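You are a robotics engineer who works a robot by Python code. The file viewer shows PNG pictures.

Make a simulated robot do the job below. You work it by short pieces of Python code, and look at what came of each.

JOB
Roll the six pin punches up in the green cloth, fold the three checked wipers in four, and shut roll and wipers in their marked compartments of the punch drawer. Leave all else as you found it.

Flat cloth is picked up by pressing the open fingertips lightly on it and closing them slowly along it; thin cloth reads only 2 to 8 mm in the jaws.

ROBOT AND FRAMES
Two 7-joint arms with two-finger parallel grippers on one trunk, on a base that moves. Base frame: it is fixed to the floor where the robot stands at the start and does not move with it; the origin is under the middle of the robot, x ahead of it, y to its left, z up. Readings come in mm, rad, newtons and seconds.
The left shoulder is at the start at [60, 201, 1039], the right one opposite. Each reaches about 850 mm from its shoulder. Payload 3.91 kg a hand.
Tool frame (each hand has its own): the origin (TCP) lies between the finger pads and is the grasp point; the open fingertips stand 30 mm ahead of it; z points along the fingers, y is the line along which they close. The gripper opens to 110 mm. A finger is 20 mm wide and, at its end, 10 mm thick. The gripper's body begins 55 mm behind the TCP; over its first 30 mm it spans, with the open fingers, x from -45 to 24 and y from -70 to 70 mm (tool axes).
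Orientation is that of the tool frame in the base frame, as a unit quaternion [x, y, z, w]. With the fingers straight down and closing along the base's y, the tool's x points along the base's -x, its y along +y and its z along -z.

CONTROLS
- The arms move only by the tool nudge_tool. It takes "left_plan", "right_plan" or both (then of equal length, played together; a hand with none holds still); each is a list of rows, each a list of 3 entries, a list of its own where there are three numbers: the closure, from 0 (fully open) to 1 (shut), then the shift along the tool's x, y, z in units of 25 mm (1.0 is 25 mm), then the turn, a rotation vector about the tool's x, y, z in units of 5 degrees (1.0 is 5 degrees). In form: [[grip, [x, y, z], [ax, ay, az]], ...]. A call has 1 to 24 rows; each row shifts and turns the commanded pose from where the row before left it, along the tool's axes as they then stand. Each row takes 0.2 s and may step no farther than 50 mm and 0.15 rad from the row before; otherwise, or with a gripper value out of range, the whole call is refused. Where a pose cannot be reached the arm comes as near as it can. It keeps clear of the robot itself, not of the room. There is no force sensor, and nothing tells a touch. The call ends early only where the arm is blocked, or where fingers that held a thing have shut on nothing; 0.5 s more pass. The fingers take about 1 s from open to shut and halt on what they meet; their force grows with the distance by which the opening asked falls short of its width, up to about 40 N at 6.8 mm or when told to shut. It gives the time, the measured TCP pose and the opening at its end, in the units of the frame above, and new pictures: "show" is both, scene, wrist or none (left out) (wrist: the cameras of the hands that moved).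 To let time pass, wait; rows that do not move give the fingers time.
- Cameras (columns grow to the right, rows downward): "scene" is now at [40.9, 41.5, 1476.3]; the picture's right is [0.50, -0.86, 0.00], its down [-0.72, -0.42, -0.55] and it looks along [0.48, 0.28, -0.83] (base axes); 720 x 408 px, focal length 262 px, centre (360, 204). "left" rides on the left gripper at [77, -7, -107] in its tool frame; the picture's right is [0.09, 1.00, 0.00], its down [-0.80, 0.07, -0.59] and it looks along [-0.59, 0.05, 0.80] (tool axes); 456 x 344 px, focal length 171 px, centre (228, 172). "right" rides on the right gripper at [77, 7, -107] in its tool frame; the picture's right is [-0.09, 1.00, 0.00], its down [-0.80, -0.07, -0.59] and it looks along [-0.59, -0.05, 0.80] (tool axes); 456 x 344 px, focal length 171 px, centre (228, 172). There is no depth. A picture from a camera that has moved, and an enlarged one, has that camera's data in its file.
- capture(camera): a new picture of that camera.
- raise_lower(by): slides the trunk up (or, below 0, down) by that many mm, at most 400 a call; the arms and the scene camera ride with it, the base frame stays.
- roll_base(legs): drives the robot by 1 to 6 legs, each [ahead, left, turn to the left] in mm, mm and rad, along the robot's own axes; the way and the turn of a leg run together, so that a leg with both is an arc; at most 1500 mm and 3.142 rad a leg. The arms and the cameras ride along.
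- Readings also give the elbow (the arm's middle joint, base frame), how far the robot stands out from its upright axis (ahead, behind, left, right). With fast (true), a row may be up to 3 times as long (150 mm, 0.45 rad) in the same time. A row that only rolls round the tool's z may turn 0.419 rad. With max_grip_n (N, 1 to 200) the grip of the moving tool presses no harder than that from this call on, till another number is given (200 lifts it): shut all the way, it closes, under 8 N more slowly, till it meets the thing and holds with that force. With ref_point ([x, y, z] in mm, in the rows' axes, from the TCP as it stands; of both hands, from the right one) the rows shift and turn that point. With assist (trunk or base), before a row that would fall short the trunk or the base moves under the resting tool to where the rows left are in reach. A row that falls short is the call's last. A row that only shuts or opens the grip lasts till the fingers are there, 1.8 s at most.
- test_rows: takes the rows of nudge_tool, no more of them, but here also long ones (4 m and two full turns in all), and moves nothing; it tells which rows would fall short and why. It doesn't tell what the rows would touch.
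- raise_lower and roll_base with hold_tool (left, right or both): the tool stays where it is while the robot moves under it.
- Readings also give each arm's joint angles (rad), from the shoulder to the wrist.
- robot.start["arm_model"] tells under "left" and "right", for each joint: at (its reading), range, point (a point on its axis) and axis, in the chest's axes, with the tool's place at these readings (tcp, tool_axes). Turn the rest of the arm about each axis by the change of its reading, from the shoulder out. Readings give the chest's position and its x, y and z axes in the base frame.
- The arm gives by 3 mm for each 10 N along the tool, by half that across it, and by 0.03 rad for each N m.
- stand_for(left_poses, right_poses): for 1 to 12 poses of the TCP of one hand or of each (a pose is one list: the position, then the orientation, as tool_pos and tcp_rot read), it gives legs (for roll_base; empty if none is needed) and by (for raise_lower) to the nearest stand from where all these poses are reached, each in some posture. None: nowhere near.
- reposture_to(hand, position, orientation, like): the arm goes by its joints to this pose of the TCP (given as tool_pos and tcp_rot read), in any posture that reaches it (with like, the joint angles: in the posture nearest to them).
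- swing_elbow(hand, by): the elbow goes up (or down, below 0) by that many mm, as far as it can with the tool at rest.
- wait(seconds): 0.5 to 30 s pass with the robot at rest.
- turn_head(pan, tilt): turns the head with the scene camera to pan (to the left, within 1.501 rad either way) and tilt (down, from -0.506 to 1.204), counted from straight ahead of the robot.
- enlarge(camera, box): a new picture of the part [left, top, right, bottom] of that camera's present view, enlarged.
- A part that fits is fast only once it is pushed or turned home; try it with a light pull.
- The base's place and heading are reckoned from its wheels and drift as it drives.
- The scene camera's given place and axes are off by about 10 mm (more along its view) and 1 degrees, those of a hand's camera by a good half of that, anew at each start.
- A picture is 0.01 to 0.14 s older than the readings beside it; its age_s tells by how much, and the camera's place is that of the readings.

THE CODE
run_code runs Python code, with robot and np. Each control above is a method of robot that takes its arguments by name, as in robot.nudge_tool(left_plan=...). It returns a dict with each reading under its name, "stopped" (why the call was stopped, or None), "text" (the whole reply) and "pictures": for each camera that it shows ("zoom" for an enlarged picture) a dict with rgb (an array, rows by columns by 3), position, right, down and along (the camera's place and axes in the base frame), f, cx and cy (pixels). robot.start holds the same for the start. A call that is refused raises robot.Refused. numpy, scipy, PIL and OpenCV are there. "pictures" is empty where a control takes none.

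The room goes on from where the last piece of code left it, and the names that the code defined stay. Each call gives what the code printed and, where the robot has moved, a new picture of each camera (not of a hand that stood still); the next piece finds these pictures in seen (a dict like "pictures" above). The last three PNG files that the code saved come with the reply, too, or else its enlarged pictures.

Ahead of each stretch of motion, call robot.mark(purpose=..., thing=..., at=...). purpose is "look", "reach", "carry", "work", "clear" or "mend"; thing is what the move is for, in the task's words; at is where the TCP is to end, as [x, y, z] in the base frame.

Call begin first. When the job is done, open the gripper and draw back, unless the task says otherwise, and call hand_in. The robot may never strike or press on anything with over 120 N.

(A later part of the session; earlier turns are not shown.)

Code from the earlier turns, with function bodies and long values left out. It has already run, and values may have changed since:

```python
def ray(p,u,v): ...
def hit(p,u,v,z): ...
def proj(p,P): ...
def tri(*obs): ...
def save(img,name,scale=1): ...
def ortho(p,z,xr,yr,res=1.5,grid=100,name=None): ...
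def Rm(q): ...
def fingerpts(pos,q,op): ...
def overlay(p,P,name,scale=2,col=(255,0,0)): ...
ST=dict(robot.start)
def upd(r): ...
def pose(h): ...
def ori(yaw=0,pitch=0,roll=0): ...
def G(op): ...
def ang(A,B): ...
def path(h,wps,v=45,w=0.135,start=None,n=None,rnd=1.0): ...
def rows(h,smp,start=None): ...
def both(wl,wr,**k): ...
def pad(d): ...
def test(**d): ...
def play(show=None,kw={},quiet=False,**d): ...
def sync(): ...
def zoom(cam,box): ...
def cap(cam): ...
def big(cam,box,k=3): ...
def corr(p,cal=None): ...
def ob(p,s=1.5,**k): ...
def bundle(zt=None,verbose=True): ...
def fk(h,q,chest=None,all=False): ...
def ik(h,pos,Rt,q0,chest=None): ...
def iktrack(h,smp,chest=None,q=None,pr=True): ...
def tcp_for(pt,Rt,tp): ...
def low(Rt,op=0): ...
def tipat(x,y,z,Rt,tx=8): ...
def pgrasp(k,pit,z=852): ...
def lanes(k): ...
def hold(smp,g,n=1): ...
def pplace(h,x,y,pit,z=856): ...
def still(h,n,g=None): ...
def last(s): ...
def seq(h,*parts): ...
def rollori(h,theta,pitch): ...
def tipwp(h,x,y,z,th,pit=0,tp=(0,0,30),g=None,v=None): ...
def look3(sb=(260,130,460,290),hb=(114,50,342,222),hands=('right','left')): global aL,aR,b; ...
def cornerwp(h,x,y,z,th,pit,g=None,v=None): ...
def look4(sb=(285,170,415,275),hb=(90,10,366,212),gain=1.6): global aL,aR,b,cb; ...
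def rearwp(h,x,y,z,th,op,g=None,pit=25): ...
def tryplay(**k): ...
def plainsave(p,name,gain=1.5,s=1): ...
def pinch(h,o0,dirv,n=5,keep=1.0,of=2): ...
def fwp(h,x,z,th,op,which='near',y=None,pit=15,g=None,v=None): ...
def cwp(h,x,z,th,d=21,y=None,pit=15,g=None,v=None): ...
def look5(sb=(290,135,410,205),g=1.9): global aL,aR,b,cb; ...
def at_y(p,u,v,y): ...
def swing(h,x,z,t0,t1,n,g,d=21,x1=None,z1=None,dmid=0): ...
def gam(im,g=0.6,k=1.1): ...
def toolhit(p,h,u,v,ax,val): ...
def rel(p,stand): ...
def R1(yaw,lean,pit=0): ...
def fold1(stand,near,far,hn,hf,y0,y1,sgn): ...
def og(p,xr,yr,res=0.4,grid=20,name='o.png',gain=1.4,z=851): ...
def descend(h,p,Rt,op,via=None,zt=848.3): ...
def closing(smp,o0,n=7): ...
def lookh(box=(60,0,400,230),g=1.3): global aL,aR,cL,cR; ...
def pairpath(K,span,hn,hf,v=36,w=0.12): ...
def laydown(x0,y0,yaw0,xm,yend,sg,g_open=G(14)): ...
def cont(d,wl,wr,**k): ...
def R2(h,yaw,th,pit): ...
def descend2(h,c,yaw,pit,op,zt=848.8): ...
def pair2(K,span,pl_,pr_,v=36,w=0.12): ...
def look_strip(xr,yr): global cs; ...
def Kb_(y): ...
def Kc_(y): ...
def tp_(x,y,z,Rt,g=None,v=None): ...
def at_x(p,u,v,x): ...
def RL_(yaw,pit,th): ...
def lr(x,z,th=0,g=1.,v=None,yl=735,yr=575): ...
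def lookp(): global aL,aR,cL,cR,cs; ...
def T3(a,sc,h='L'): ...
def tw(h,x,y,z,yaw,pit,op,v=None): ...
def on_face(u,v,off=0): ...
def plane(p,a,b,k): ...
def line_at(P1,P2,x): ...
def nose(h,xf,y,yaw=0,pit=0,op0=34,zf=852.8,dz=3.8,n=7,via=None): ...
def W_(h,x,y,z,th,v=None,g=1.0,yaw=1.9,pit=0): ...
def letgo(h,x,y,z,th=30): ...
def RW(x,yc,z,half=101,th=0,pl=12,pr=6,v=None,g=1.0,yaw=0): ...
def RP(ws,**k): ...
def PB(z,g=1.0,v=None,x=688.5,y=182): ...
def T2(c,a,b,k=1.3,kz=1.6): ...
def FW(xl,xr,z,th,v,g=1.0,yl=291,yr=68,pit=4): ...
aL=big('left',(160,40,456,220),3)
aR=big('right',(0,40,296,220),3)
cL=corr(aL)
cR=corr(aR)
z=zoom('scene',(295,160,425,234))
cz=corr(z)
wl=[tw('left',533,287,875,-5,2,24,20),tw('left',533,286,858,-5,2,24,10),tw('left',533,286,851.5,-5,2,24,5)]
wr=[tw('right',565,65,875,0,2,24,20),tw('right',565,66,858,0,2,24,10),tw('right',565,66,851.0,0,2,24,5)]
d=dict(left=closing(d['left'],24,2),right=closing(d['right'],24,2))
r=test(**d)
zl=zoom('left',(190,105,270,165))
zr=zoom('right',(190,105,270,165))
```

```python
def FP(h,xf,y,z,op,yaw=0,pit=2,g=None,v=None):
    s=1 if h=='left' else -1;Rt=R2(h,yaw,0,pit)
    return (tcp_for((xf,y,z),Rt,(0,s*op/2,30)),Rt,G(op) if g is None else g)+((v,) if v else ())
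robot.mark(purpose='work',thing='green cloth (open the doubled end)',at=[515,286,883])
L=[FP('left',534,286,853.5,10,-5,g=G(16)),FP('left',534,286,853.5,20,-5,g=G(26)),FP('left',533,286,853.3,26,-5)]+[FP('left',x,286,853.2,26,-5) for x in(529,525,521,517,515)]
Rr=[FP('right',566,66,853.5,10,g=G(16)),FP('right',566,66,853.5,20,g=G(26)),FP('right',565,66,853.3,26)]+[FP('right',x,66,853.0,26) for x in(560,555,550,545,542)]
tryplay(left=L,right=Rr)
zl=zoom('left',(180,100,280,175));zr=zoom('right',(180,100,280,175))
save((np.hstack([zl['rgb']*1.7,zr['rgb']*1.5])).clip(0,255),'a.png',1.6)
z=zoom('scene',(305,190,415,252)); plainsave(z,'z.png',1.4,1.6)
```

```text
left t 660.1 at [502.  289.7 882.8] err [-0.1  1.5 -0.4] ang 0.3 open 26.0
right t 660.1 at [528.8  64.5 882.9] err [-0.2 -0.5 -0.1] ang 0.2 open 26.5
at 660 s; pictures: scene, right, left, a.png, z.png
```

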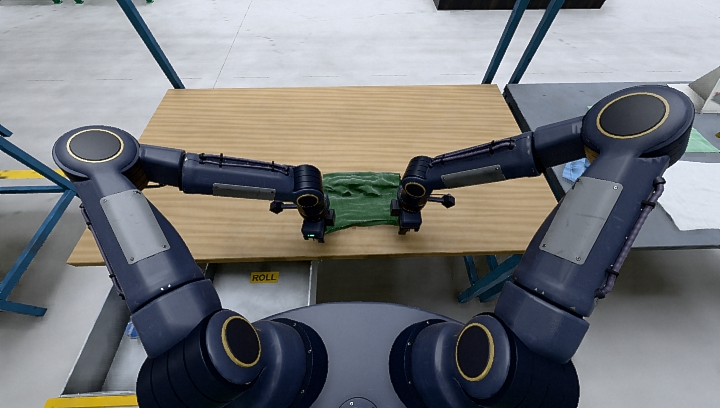

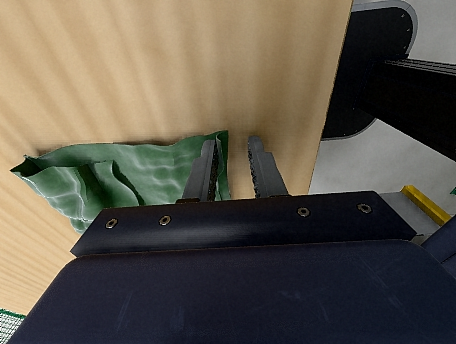

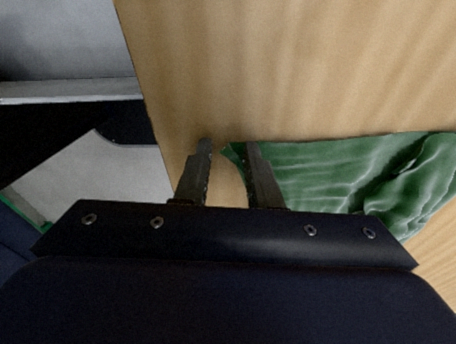

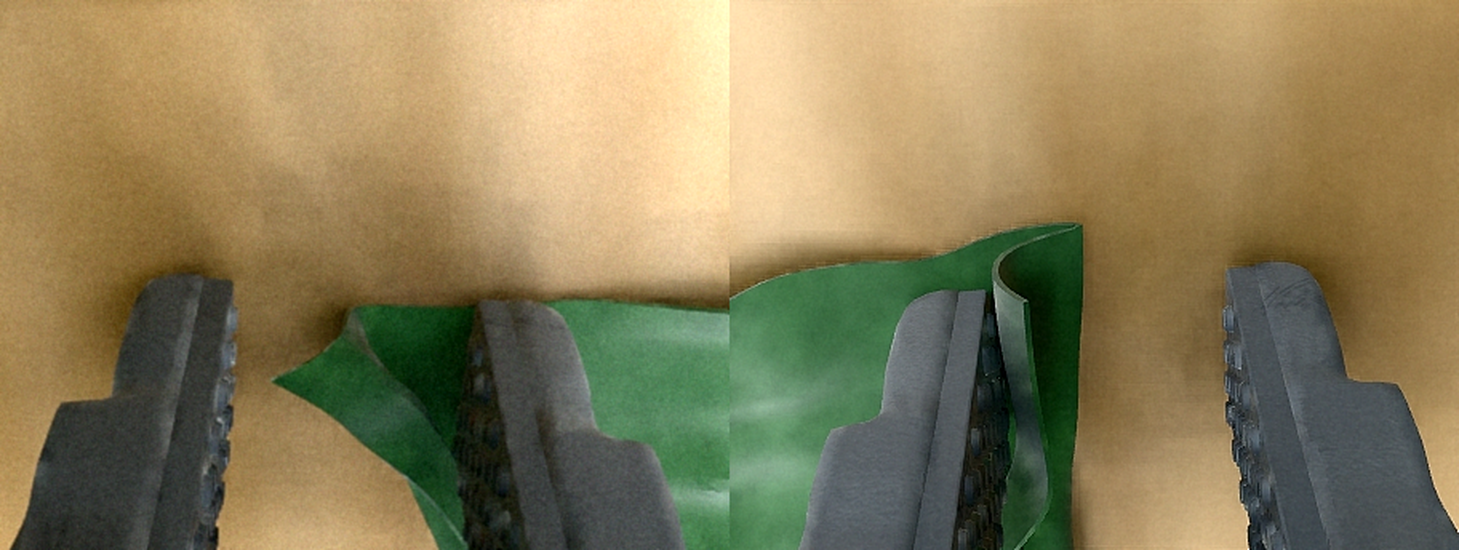

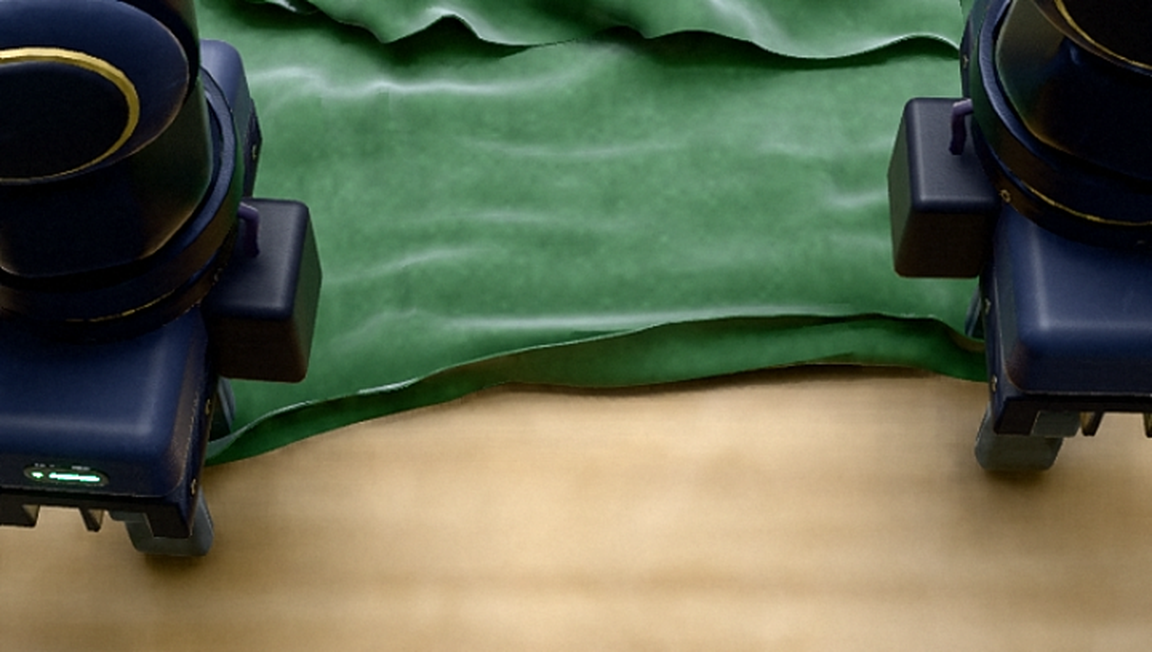

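```python
Rr=[FP('right',x,66,853.2,26) for x in(538,534,531)]
L=[FP('left',516,286,852.6,26,-5)]*3
ops=[26,20,14,8,3,2,2]
for i,o in enumerate(ops):
    g=G(ops[i+1]) if i<3 else 1.0
    L.append(FP('left',516,286,852.2,o,-5,g=g));Rr.append(FP('right',531,66,852.6,o,g=g))
tryplay(left=L,right=Rr)
zl=zoom('left',(180,100,280,175));zr=zoom('right',(180,100,280,175))
save((np.hstack([zl['rgb']*1.7,zr['rgb']*1.5])).clip(0,255),'a.png',1.6)
z=zoom('scene',(300,165,420,233)); plainsave(z,'z.png',1.4,1.6)
```

```text
left t 667.6 at [515.1 288.2 882.1] err [ 0.   1.1 -0.1] ang 0.3 open 2.0
right t 667.6 at [530.1  64.4 882.7] err [ 0.1 -0.6  0.1] ang 0.3 open 2.2
at 668 s; pictures: scene, right, left, a.png, z.png
```

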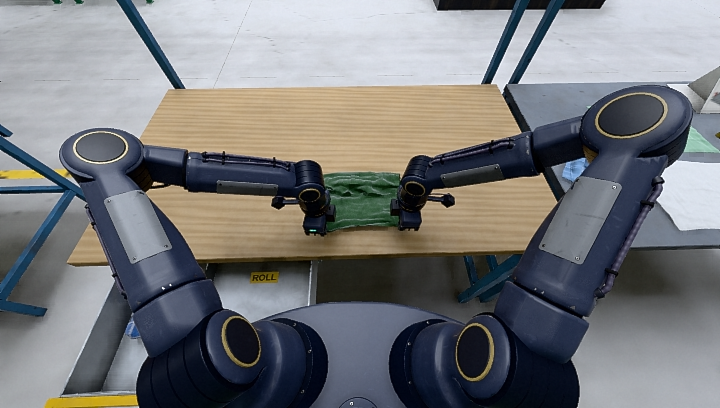

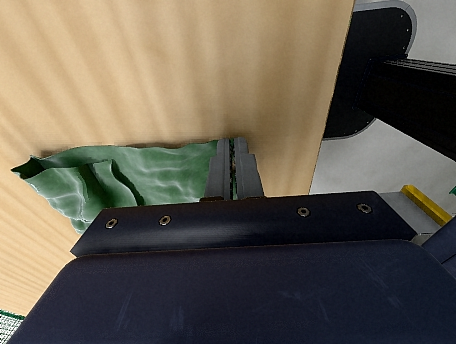

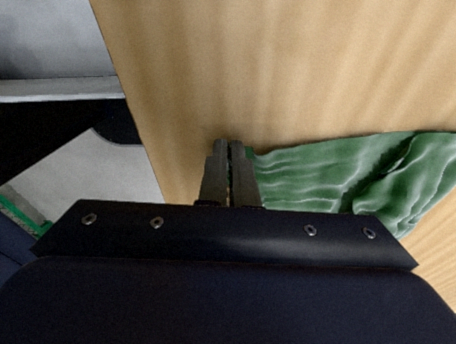

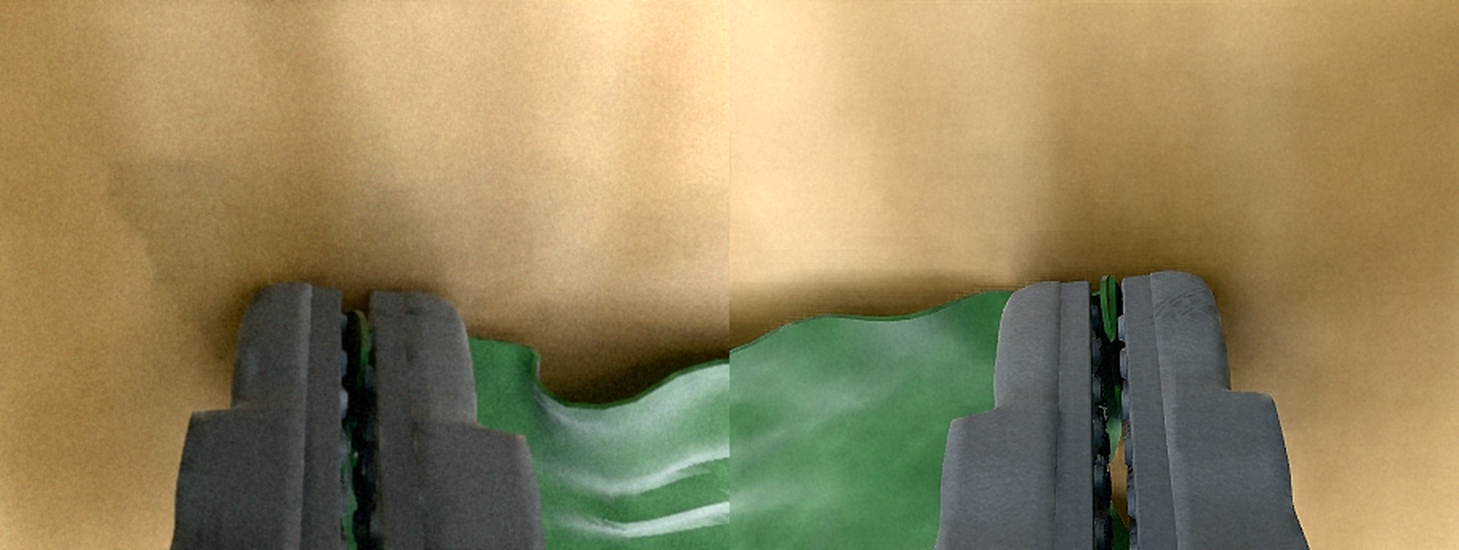

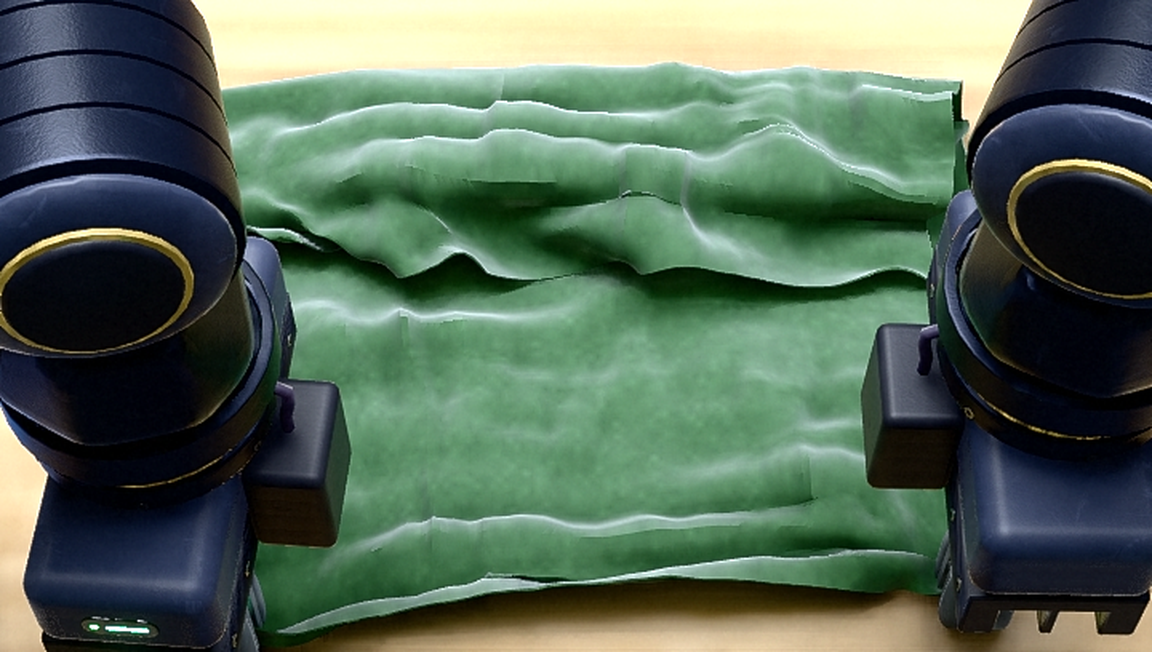

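```python
robot.mark(purpose='work',thing='green cloth (second turn round the punches)',at=[795,288,900])
def TW(xl,zl_,xr,zr_,th,v,g=1.0,yl=287,yr=64,pit=3): return tp_(xl,yl,zl_,R2('left',0,th,pit),g,v),tp_(xr,yr,zr_,R2('right',0,th,pit),g,v)
d=RP([TW(516,875,529,875,0,12),TW(542,932,552,926,0,22),TW(598,984,603,974,0,22),TW(660,1001,660,990,0,18),TW(718,984,714,975,0,20),TW(768,935,760,930,0,18),TW(792,888,782,888,-3,12)],rnd=1.5)
r=test(**d)
if 'every row' in r['text']: tryplay(**d)
aL=big('left',(60,40,300,220),3);aR=big('right',(156,40,396,220),3);cL=corr(aL);cR=corr(aR)
save((np.hstack([aL['rgb']*1.7,aR['rgb']*1.5])).clip(0,255),'a.png',1.1)
z=zoom('scene',(305,140,415,202)); plainsave(z,'z.png',1.4,1.6)
```

```text
25 rows; every row is in reach
left t 670.5 at [ 647.4  289.1 1026.8] err [-0.4  0.5 -0.7] ang 0.4 open 2.0
right t 670.5 at [ 647.8   62.  1016.5] err [ 0.  -0.4  0. ] ang 0.4 open 2.2
left t 673.7 at [793.7 288.6 917.3] err [ 0.1  0.  -0.6] ang 0.5 open 2.0
right t 673.7 at [783.9  61.7 917.5] err [ 0.3 -0.7 -0.4] ang 0.2 open 2.2
at 674 s; pictures: scene, right, left, a.png, z.png
```

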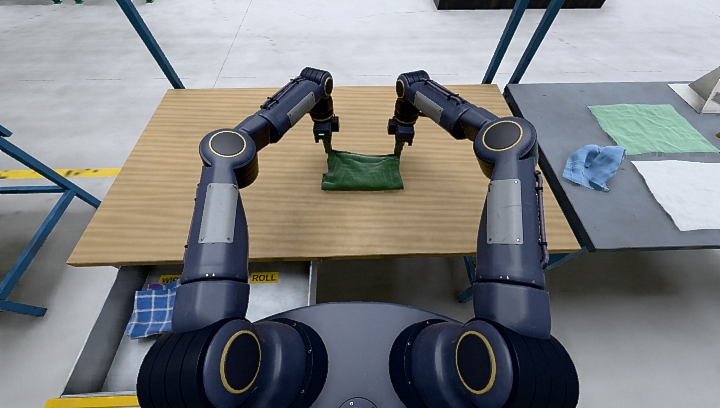

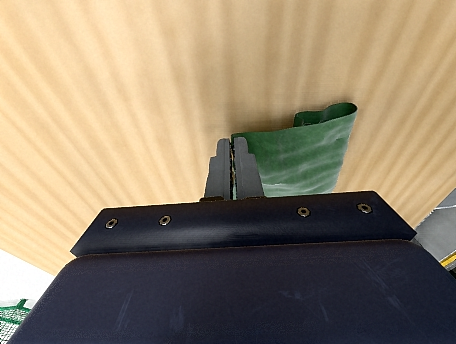

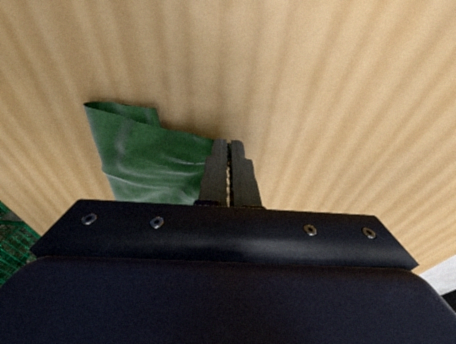

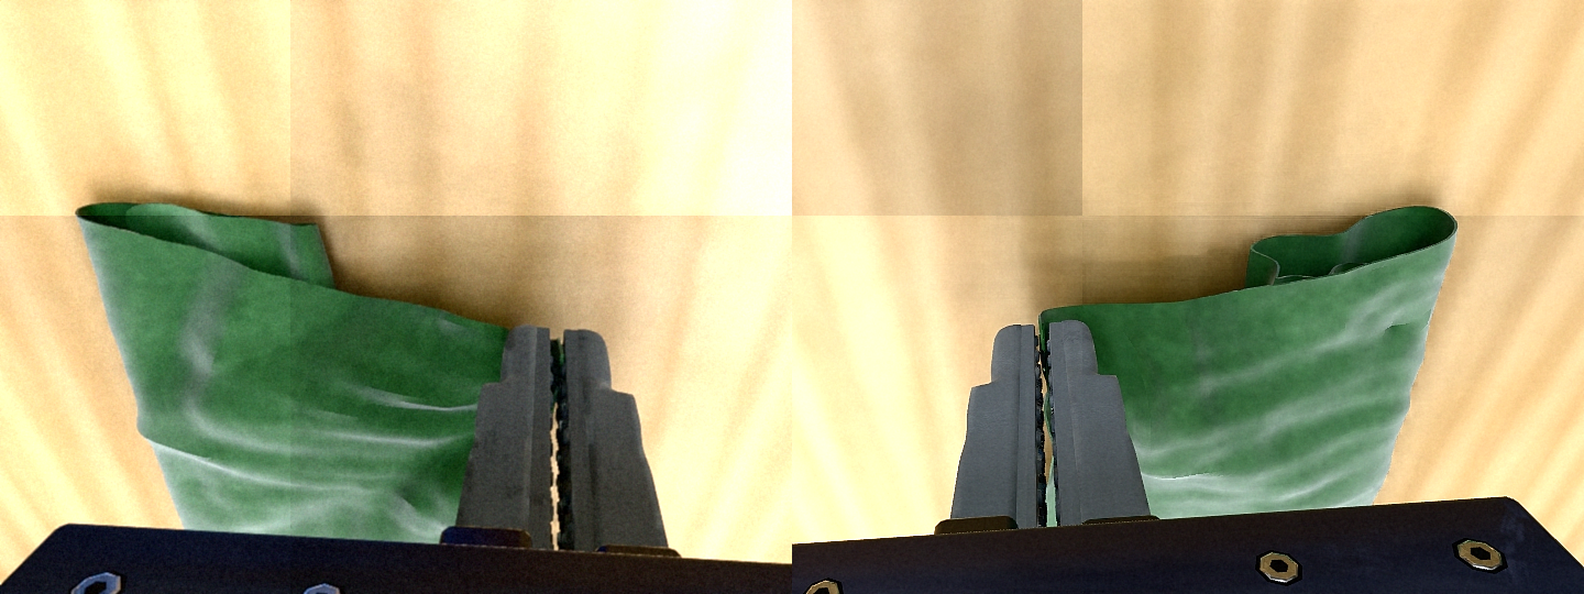

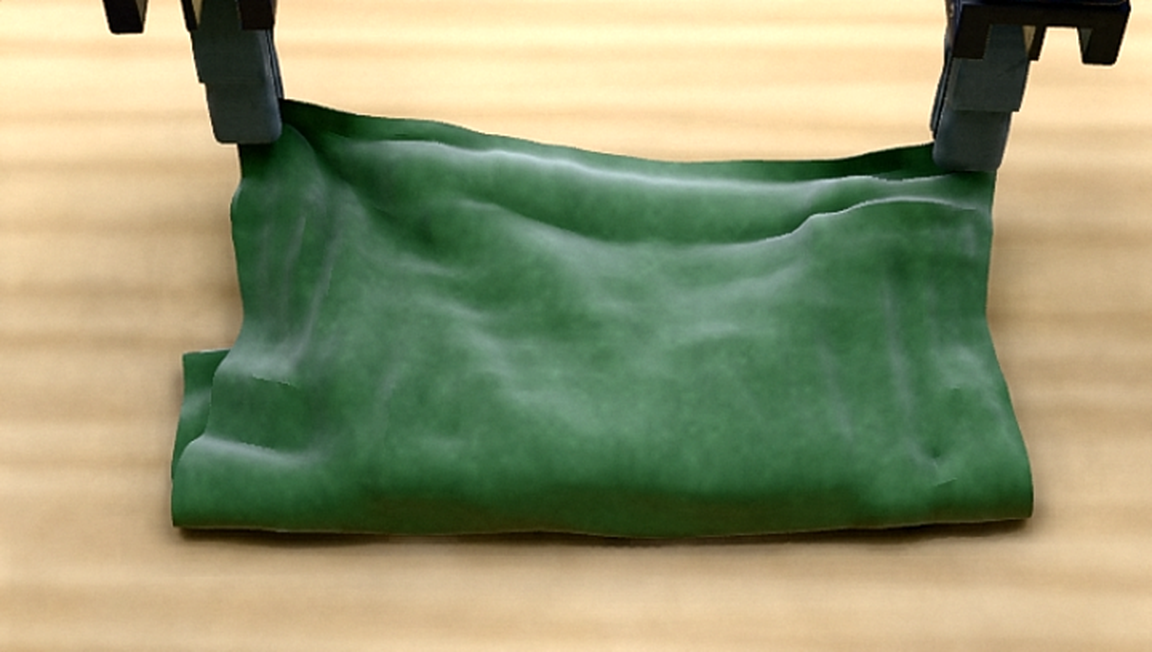

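```python
cz=corr(z)
print('L near',T2(cL,(77,212),(172,518),k=1.1),'L far',T2(cL,(317,224),(183,353),k=1.1),'R near',T2(cR,(1456-792,228),(1033,505),k=1.1),'mid',hit(cz,600/1.6,533/1.6,856),hit(cR,(1248-792)/1.1,252/1.1,858))
d=RP([TW(803,874,795,874,0,7),TW(804,862,796,862,0,6)])
r=test(**d)
if 'every row' in r['text']:
    tryplay(**d)
    robot.mark(purpose='clear',thing='green cloth',at=[700,300,940])
    d={h:still(h,2,G(16)) for h in('left','right')}
    d=cont(d,*[[w] for w in TW(808,882,800,882,3,10,G(20))])
    d=cont(d,*[[w] for w in TW(760,918,756,918,0,30,G(60),yl=298,yr=52,pit=8)])
    d=cont(d,*[[w] for w in TW(695,912,695,912,0,30,G(90),yl=308,yr=42,pit=12)])
    r=test(**d)
    if 'every row' in r['text']: tryplay(**d)
aL=big('left',(130,60,350,220),4);aR=big('right',(110,60,330,220),4);cL=corr(aL);cR=corr(aR)
save((np.hstack([aL['rgb']*1.7,aR['rgb']*1.5])).clip(0,255),'a.png',0.9)
z=zoom('scene',(305,140,415,202)); plainsave(z,'z.png',1.4,1.6)
```

```text
L near ([658.0, 304.2, 858.7], [0.4, 0.4]) L far ([723.5, 306.4, 855.2], [0.6, 0.6]) R near ([662.1, 50.5, 863.0], [2.1, 2.1]) mid [655.1 177.2 856. ] [720.2  54.7 858. ]
6 rows; every row is in reach
left t 675.3 at [804.5 289.  891.6] err [ 0.5  0.4 -0.4] ang 0.3 open 2.0
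right t 675.3 at [796.5  61.8 891.7] err [ 0.5 -0.6 -0.3] ang 0.2 open 2.2
14 rows; every row is in reach
left t 679.1 at [694.6 315.2 941.3] err [-0.4  1.  -0. ] ang 0.1 open 90.0
right t 679.1 at [695.5  35.6 941. ] err [ 0.5 -0.2 -0.3] ang 0.3 open 90.2
at 679 s; pictures: scene, right, left, a.png, z.png
```

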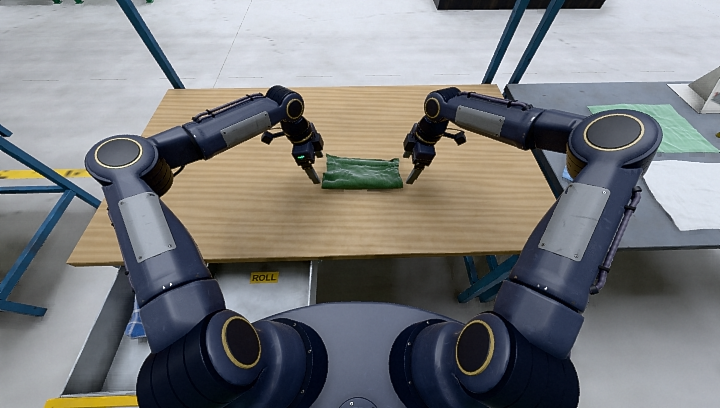

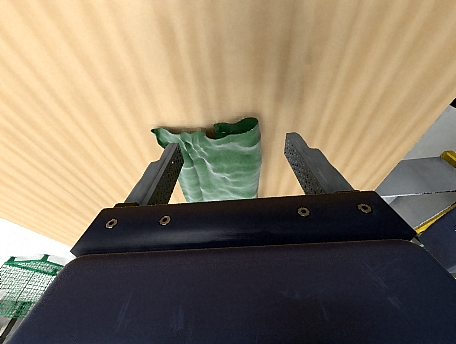

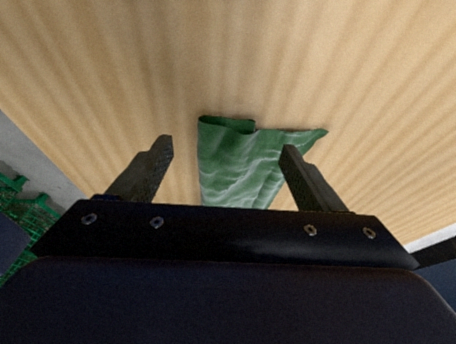

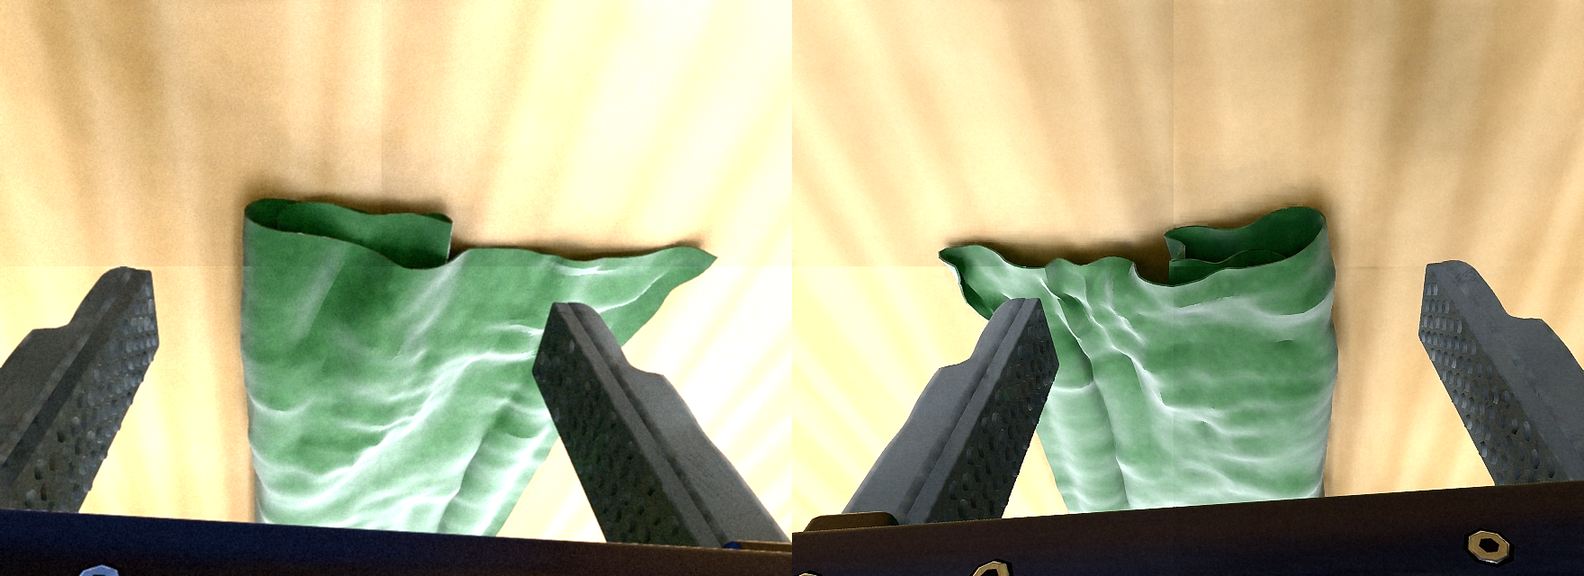

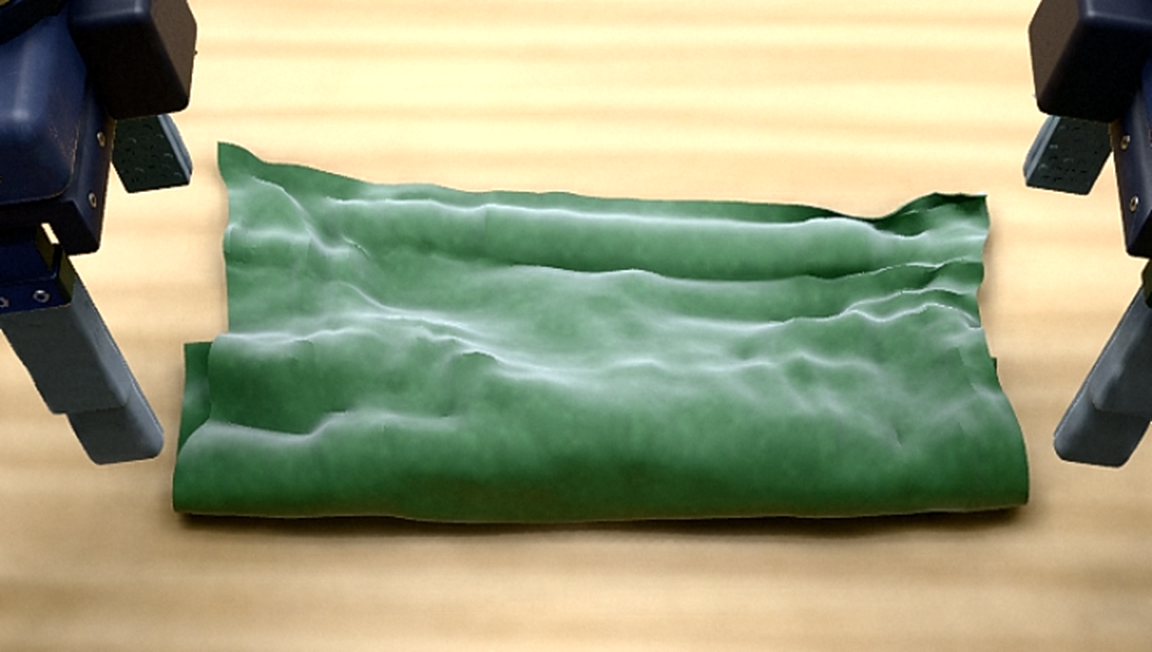

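```python
k=0.9
print([np.round(hit(cL,u/k,v/k,zz)).tolist() for u,v,zz in[(245,212,859),(450,218,856),(420,267,870),(715,257,858)]],[np.round(hit(cR,(u-792)/k,v/k,zz)).tolist() for u,v,zz in[(1326,222,862),(1165,232,856),(1200,284,872),(942,250,862)]])
robot.mark(purpose='reach',thing='roll of pin punches',at=[694,293,883])
wl=[tw('left',694,294,890,0,7,84,30),tw('left',694,289,864,0,7,84,14),tw('left',694,289,852,0,7,84,6)]
wr=[tw('right',691,65,890,0,7,80,30),tw('right',691,72,864,0,7,80,14),tw('right',691,72,852,0,7,80,6)]
d=both(wl,wr)
c=dict(left=[],right=[])
for i in range(1,10):
    for h,o0 in(('left',84),('right',80)):
        p,Rt,_=d[h][-1];c[h].append((p+[0,0,0.02*(i%2)]+np.array([0,(-1 if h=='left' else 1)*0.4*i,0]),Rt,G(o0*(1-i/8.)) if i<8 else 1.0))
r=test(**d)
if 'every row' in r['text']:
    play(**d);play(**c)
aL=big('left',(130,40,350,220),3);aR=big('right',(120,40,340,220),3);cL=corr(aL);cR=corr(aR)
save((np.hstack([aL['rgb']*1.7,aR['rgb']*1.4])).clip(0,255),'a.png',1.1)
z=zoom('scene',(305,140,415,202)); plainsave(z,'z.png',1.4,1.6)
```

```text
[[663.0, 305.0, 859.0], [725.0, 307.0, 856.0], [716.0, 298.0, 870.0], [809.0, 302.0, 858.0]] [[667.0, 50.0, 862.0], [718.0, 52.0, 856.0], [708.0, 62.0, 872.0], [788.0, 48.0, 862.0]]
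7 rows; every row is in reach
left t 681.0 at [694.  293.5 882.8] err [ 0.   0.8 -0.2] ang 0.1 open 84.0
right t 681.0 at [691.   68.1 882.7] err [ 0.  -0.2 -0.3] ang 0.2 open 80.2
left t 703.7 at [694.2 290.1 882.9] err [ 0.2  1.  -0.1] ang 0.4 open 4.0
right t 703.7 at [691.1  70.9 883.2] err [ 0.1 -1.   0.2] ang 0.1 open 4.0
at 704 s; pictures: scene, right, left, a.png, z.png
```

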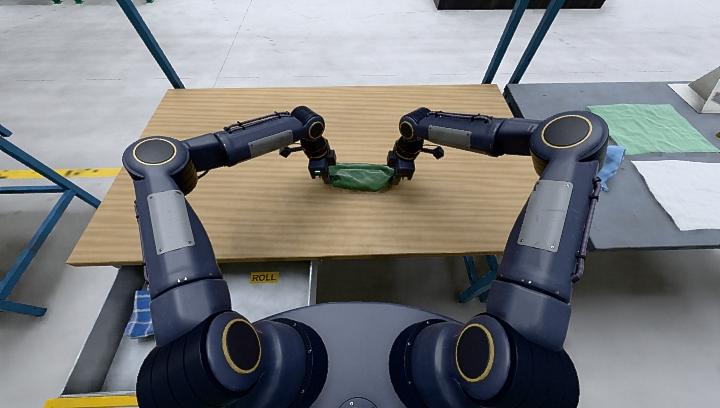

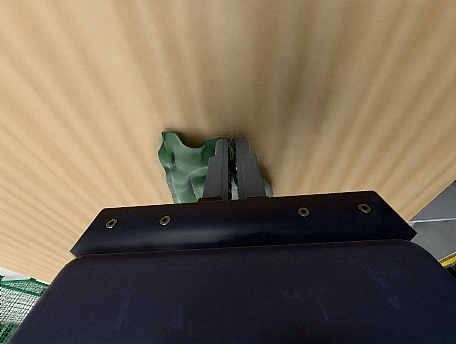

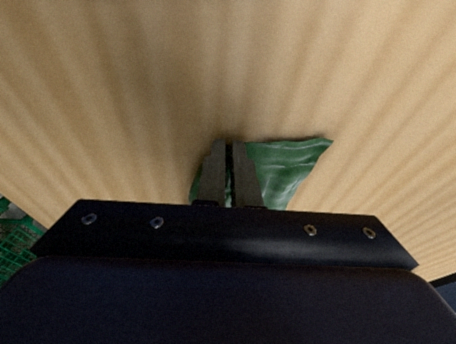

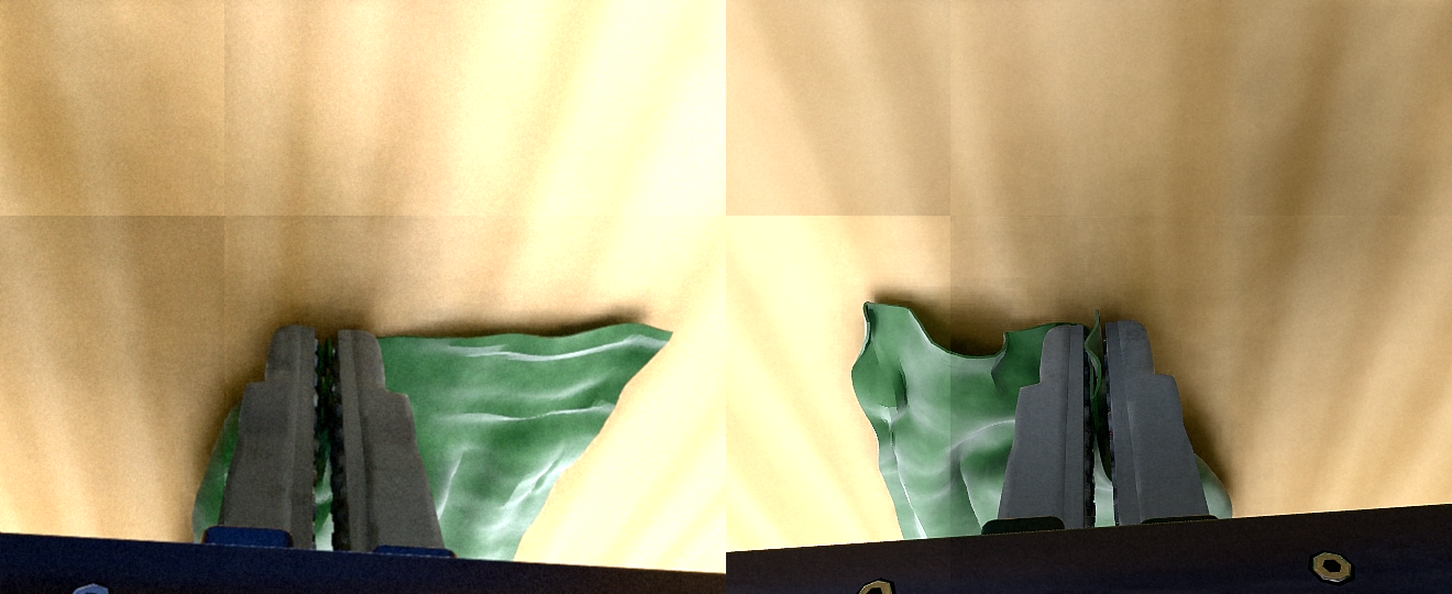

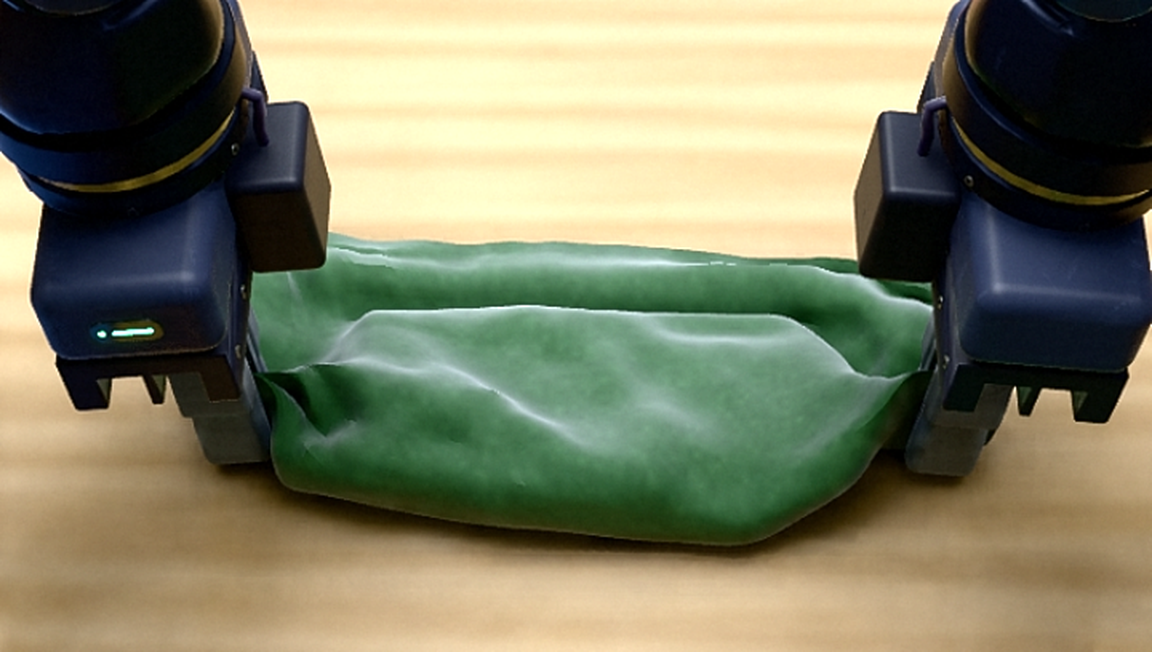

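```python
robot.mark(purpose='carry',thing='roll of pin punches',at=[330,583,755])
d=RP([RW(692.5,180.5,885,103.5,yaw=-1,pl=7,pr=7,v=7),RW(695,180.5,938,103,yaw=0,pl=7,pr=7,v=14)],rnd=1.5)
r=test(**d)
if 'every row' in r['text']: play(**d)
aL=big('left',(130,40,350,220),3);aR=big('right',(120,40,340,220),3);cL=corr(aL);cR=corr(aR)
save((np.hstack([aL['rgb']*1.7,aR['rgb']*1.4])).clip(0,255),'a.png',1.1)
z=zoom('scene',(305,135,415,197)); plainsave(z,'z.png',1.5,1.6)
```

```text
10 rows; every row is in reach
left t 706.3 at [695.4 287.3 967.4] err [ 0.4  0.1 -0.4] ang 0.2 open 4.0
right t 706.3 at [695.6  73.5 967.6] err [ 0.6 -0.3 -0.2] ang 0.2 open 4.0
at 707 s; pictures: scene, right, left, a.png, z.png
```

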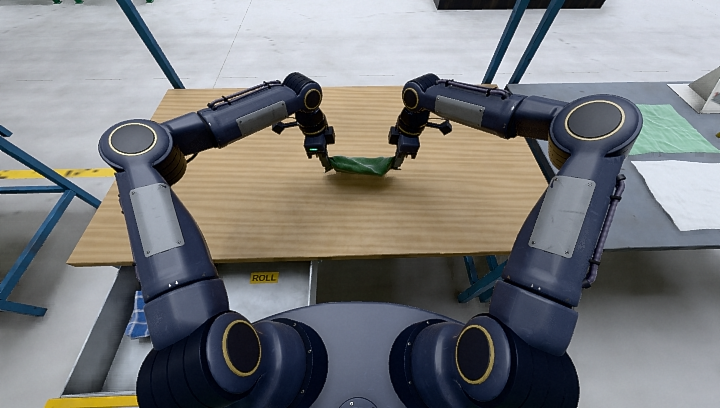

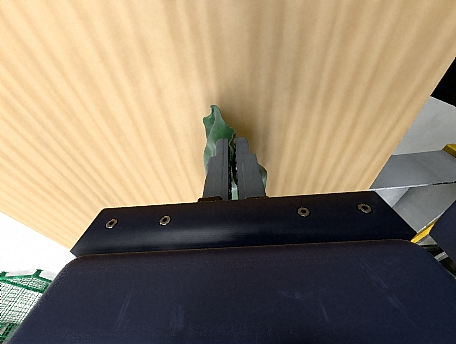

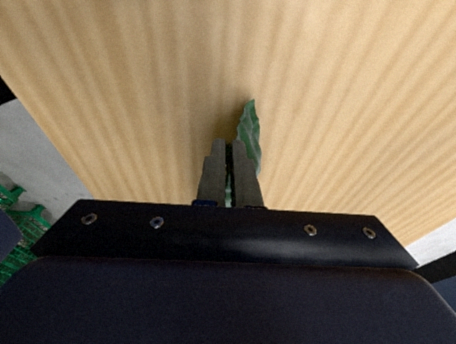

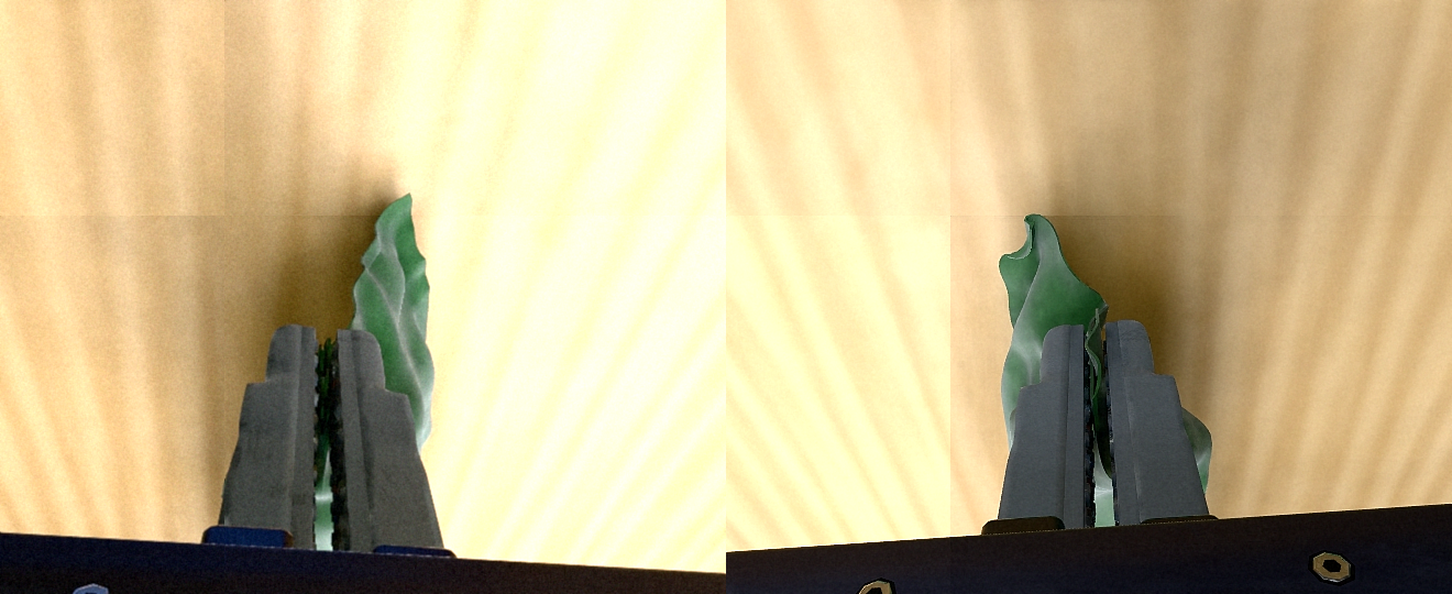

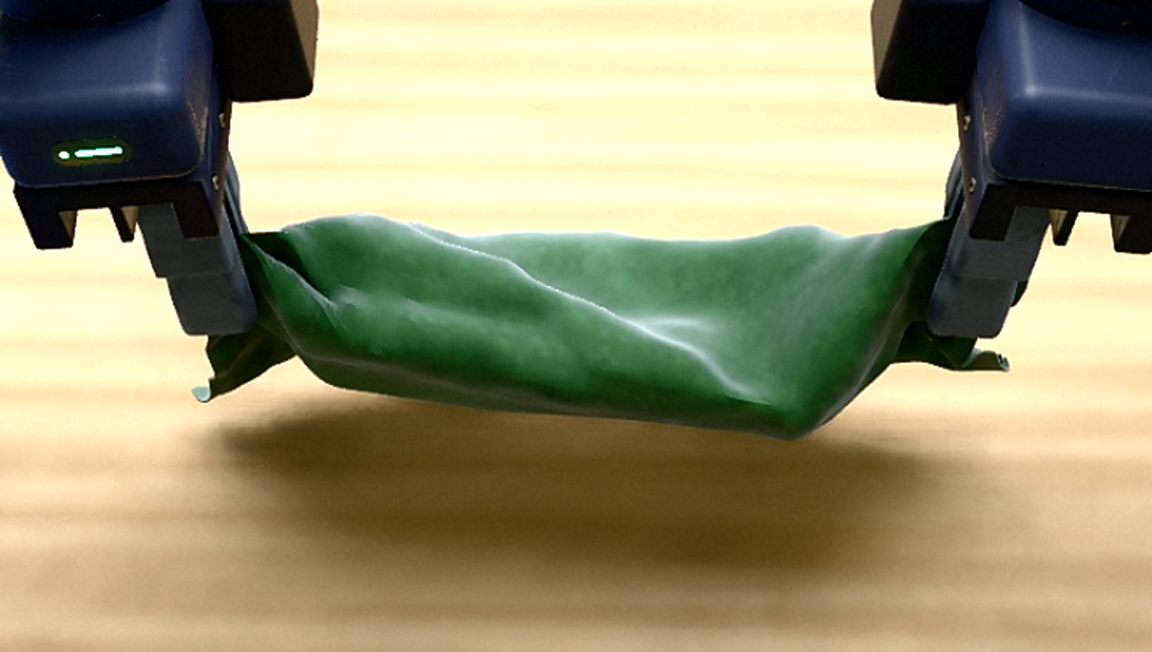

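```python
r=upd(robot.roll_base(legs=[[-312,296,0]]));sync();print(r['stopped'],ST['robot x, y, heading'],ST['left_tool_pos'],ST['right_tool_pos'],ST['left_opening'],ST['right_opening'])
sb=big('scene',(230,90,490,300),4);cs=corr(sb);plainsave(sb,'s.png',1.3,1.2)
aL=big('left',(0,0,456,220),2);aR=big('right',(0,0,456,220),2);cL=corr(aL);cR=corr(aR)
plainsave(aL,'l.png',1.5,1.3);plainsave(aR,'r.png',1.3,1.3)
```

```text
None [-190.1, 486.4, -0.002] [383.1, 588.9, 967.8] [383.4, 374.5, 967.9] 4.0 4.0
at 710 s; pictures: scene, right, left, s.png, l.png, r.png
```

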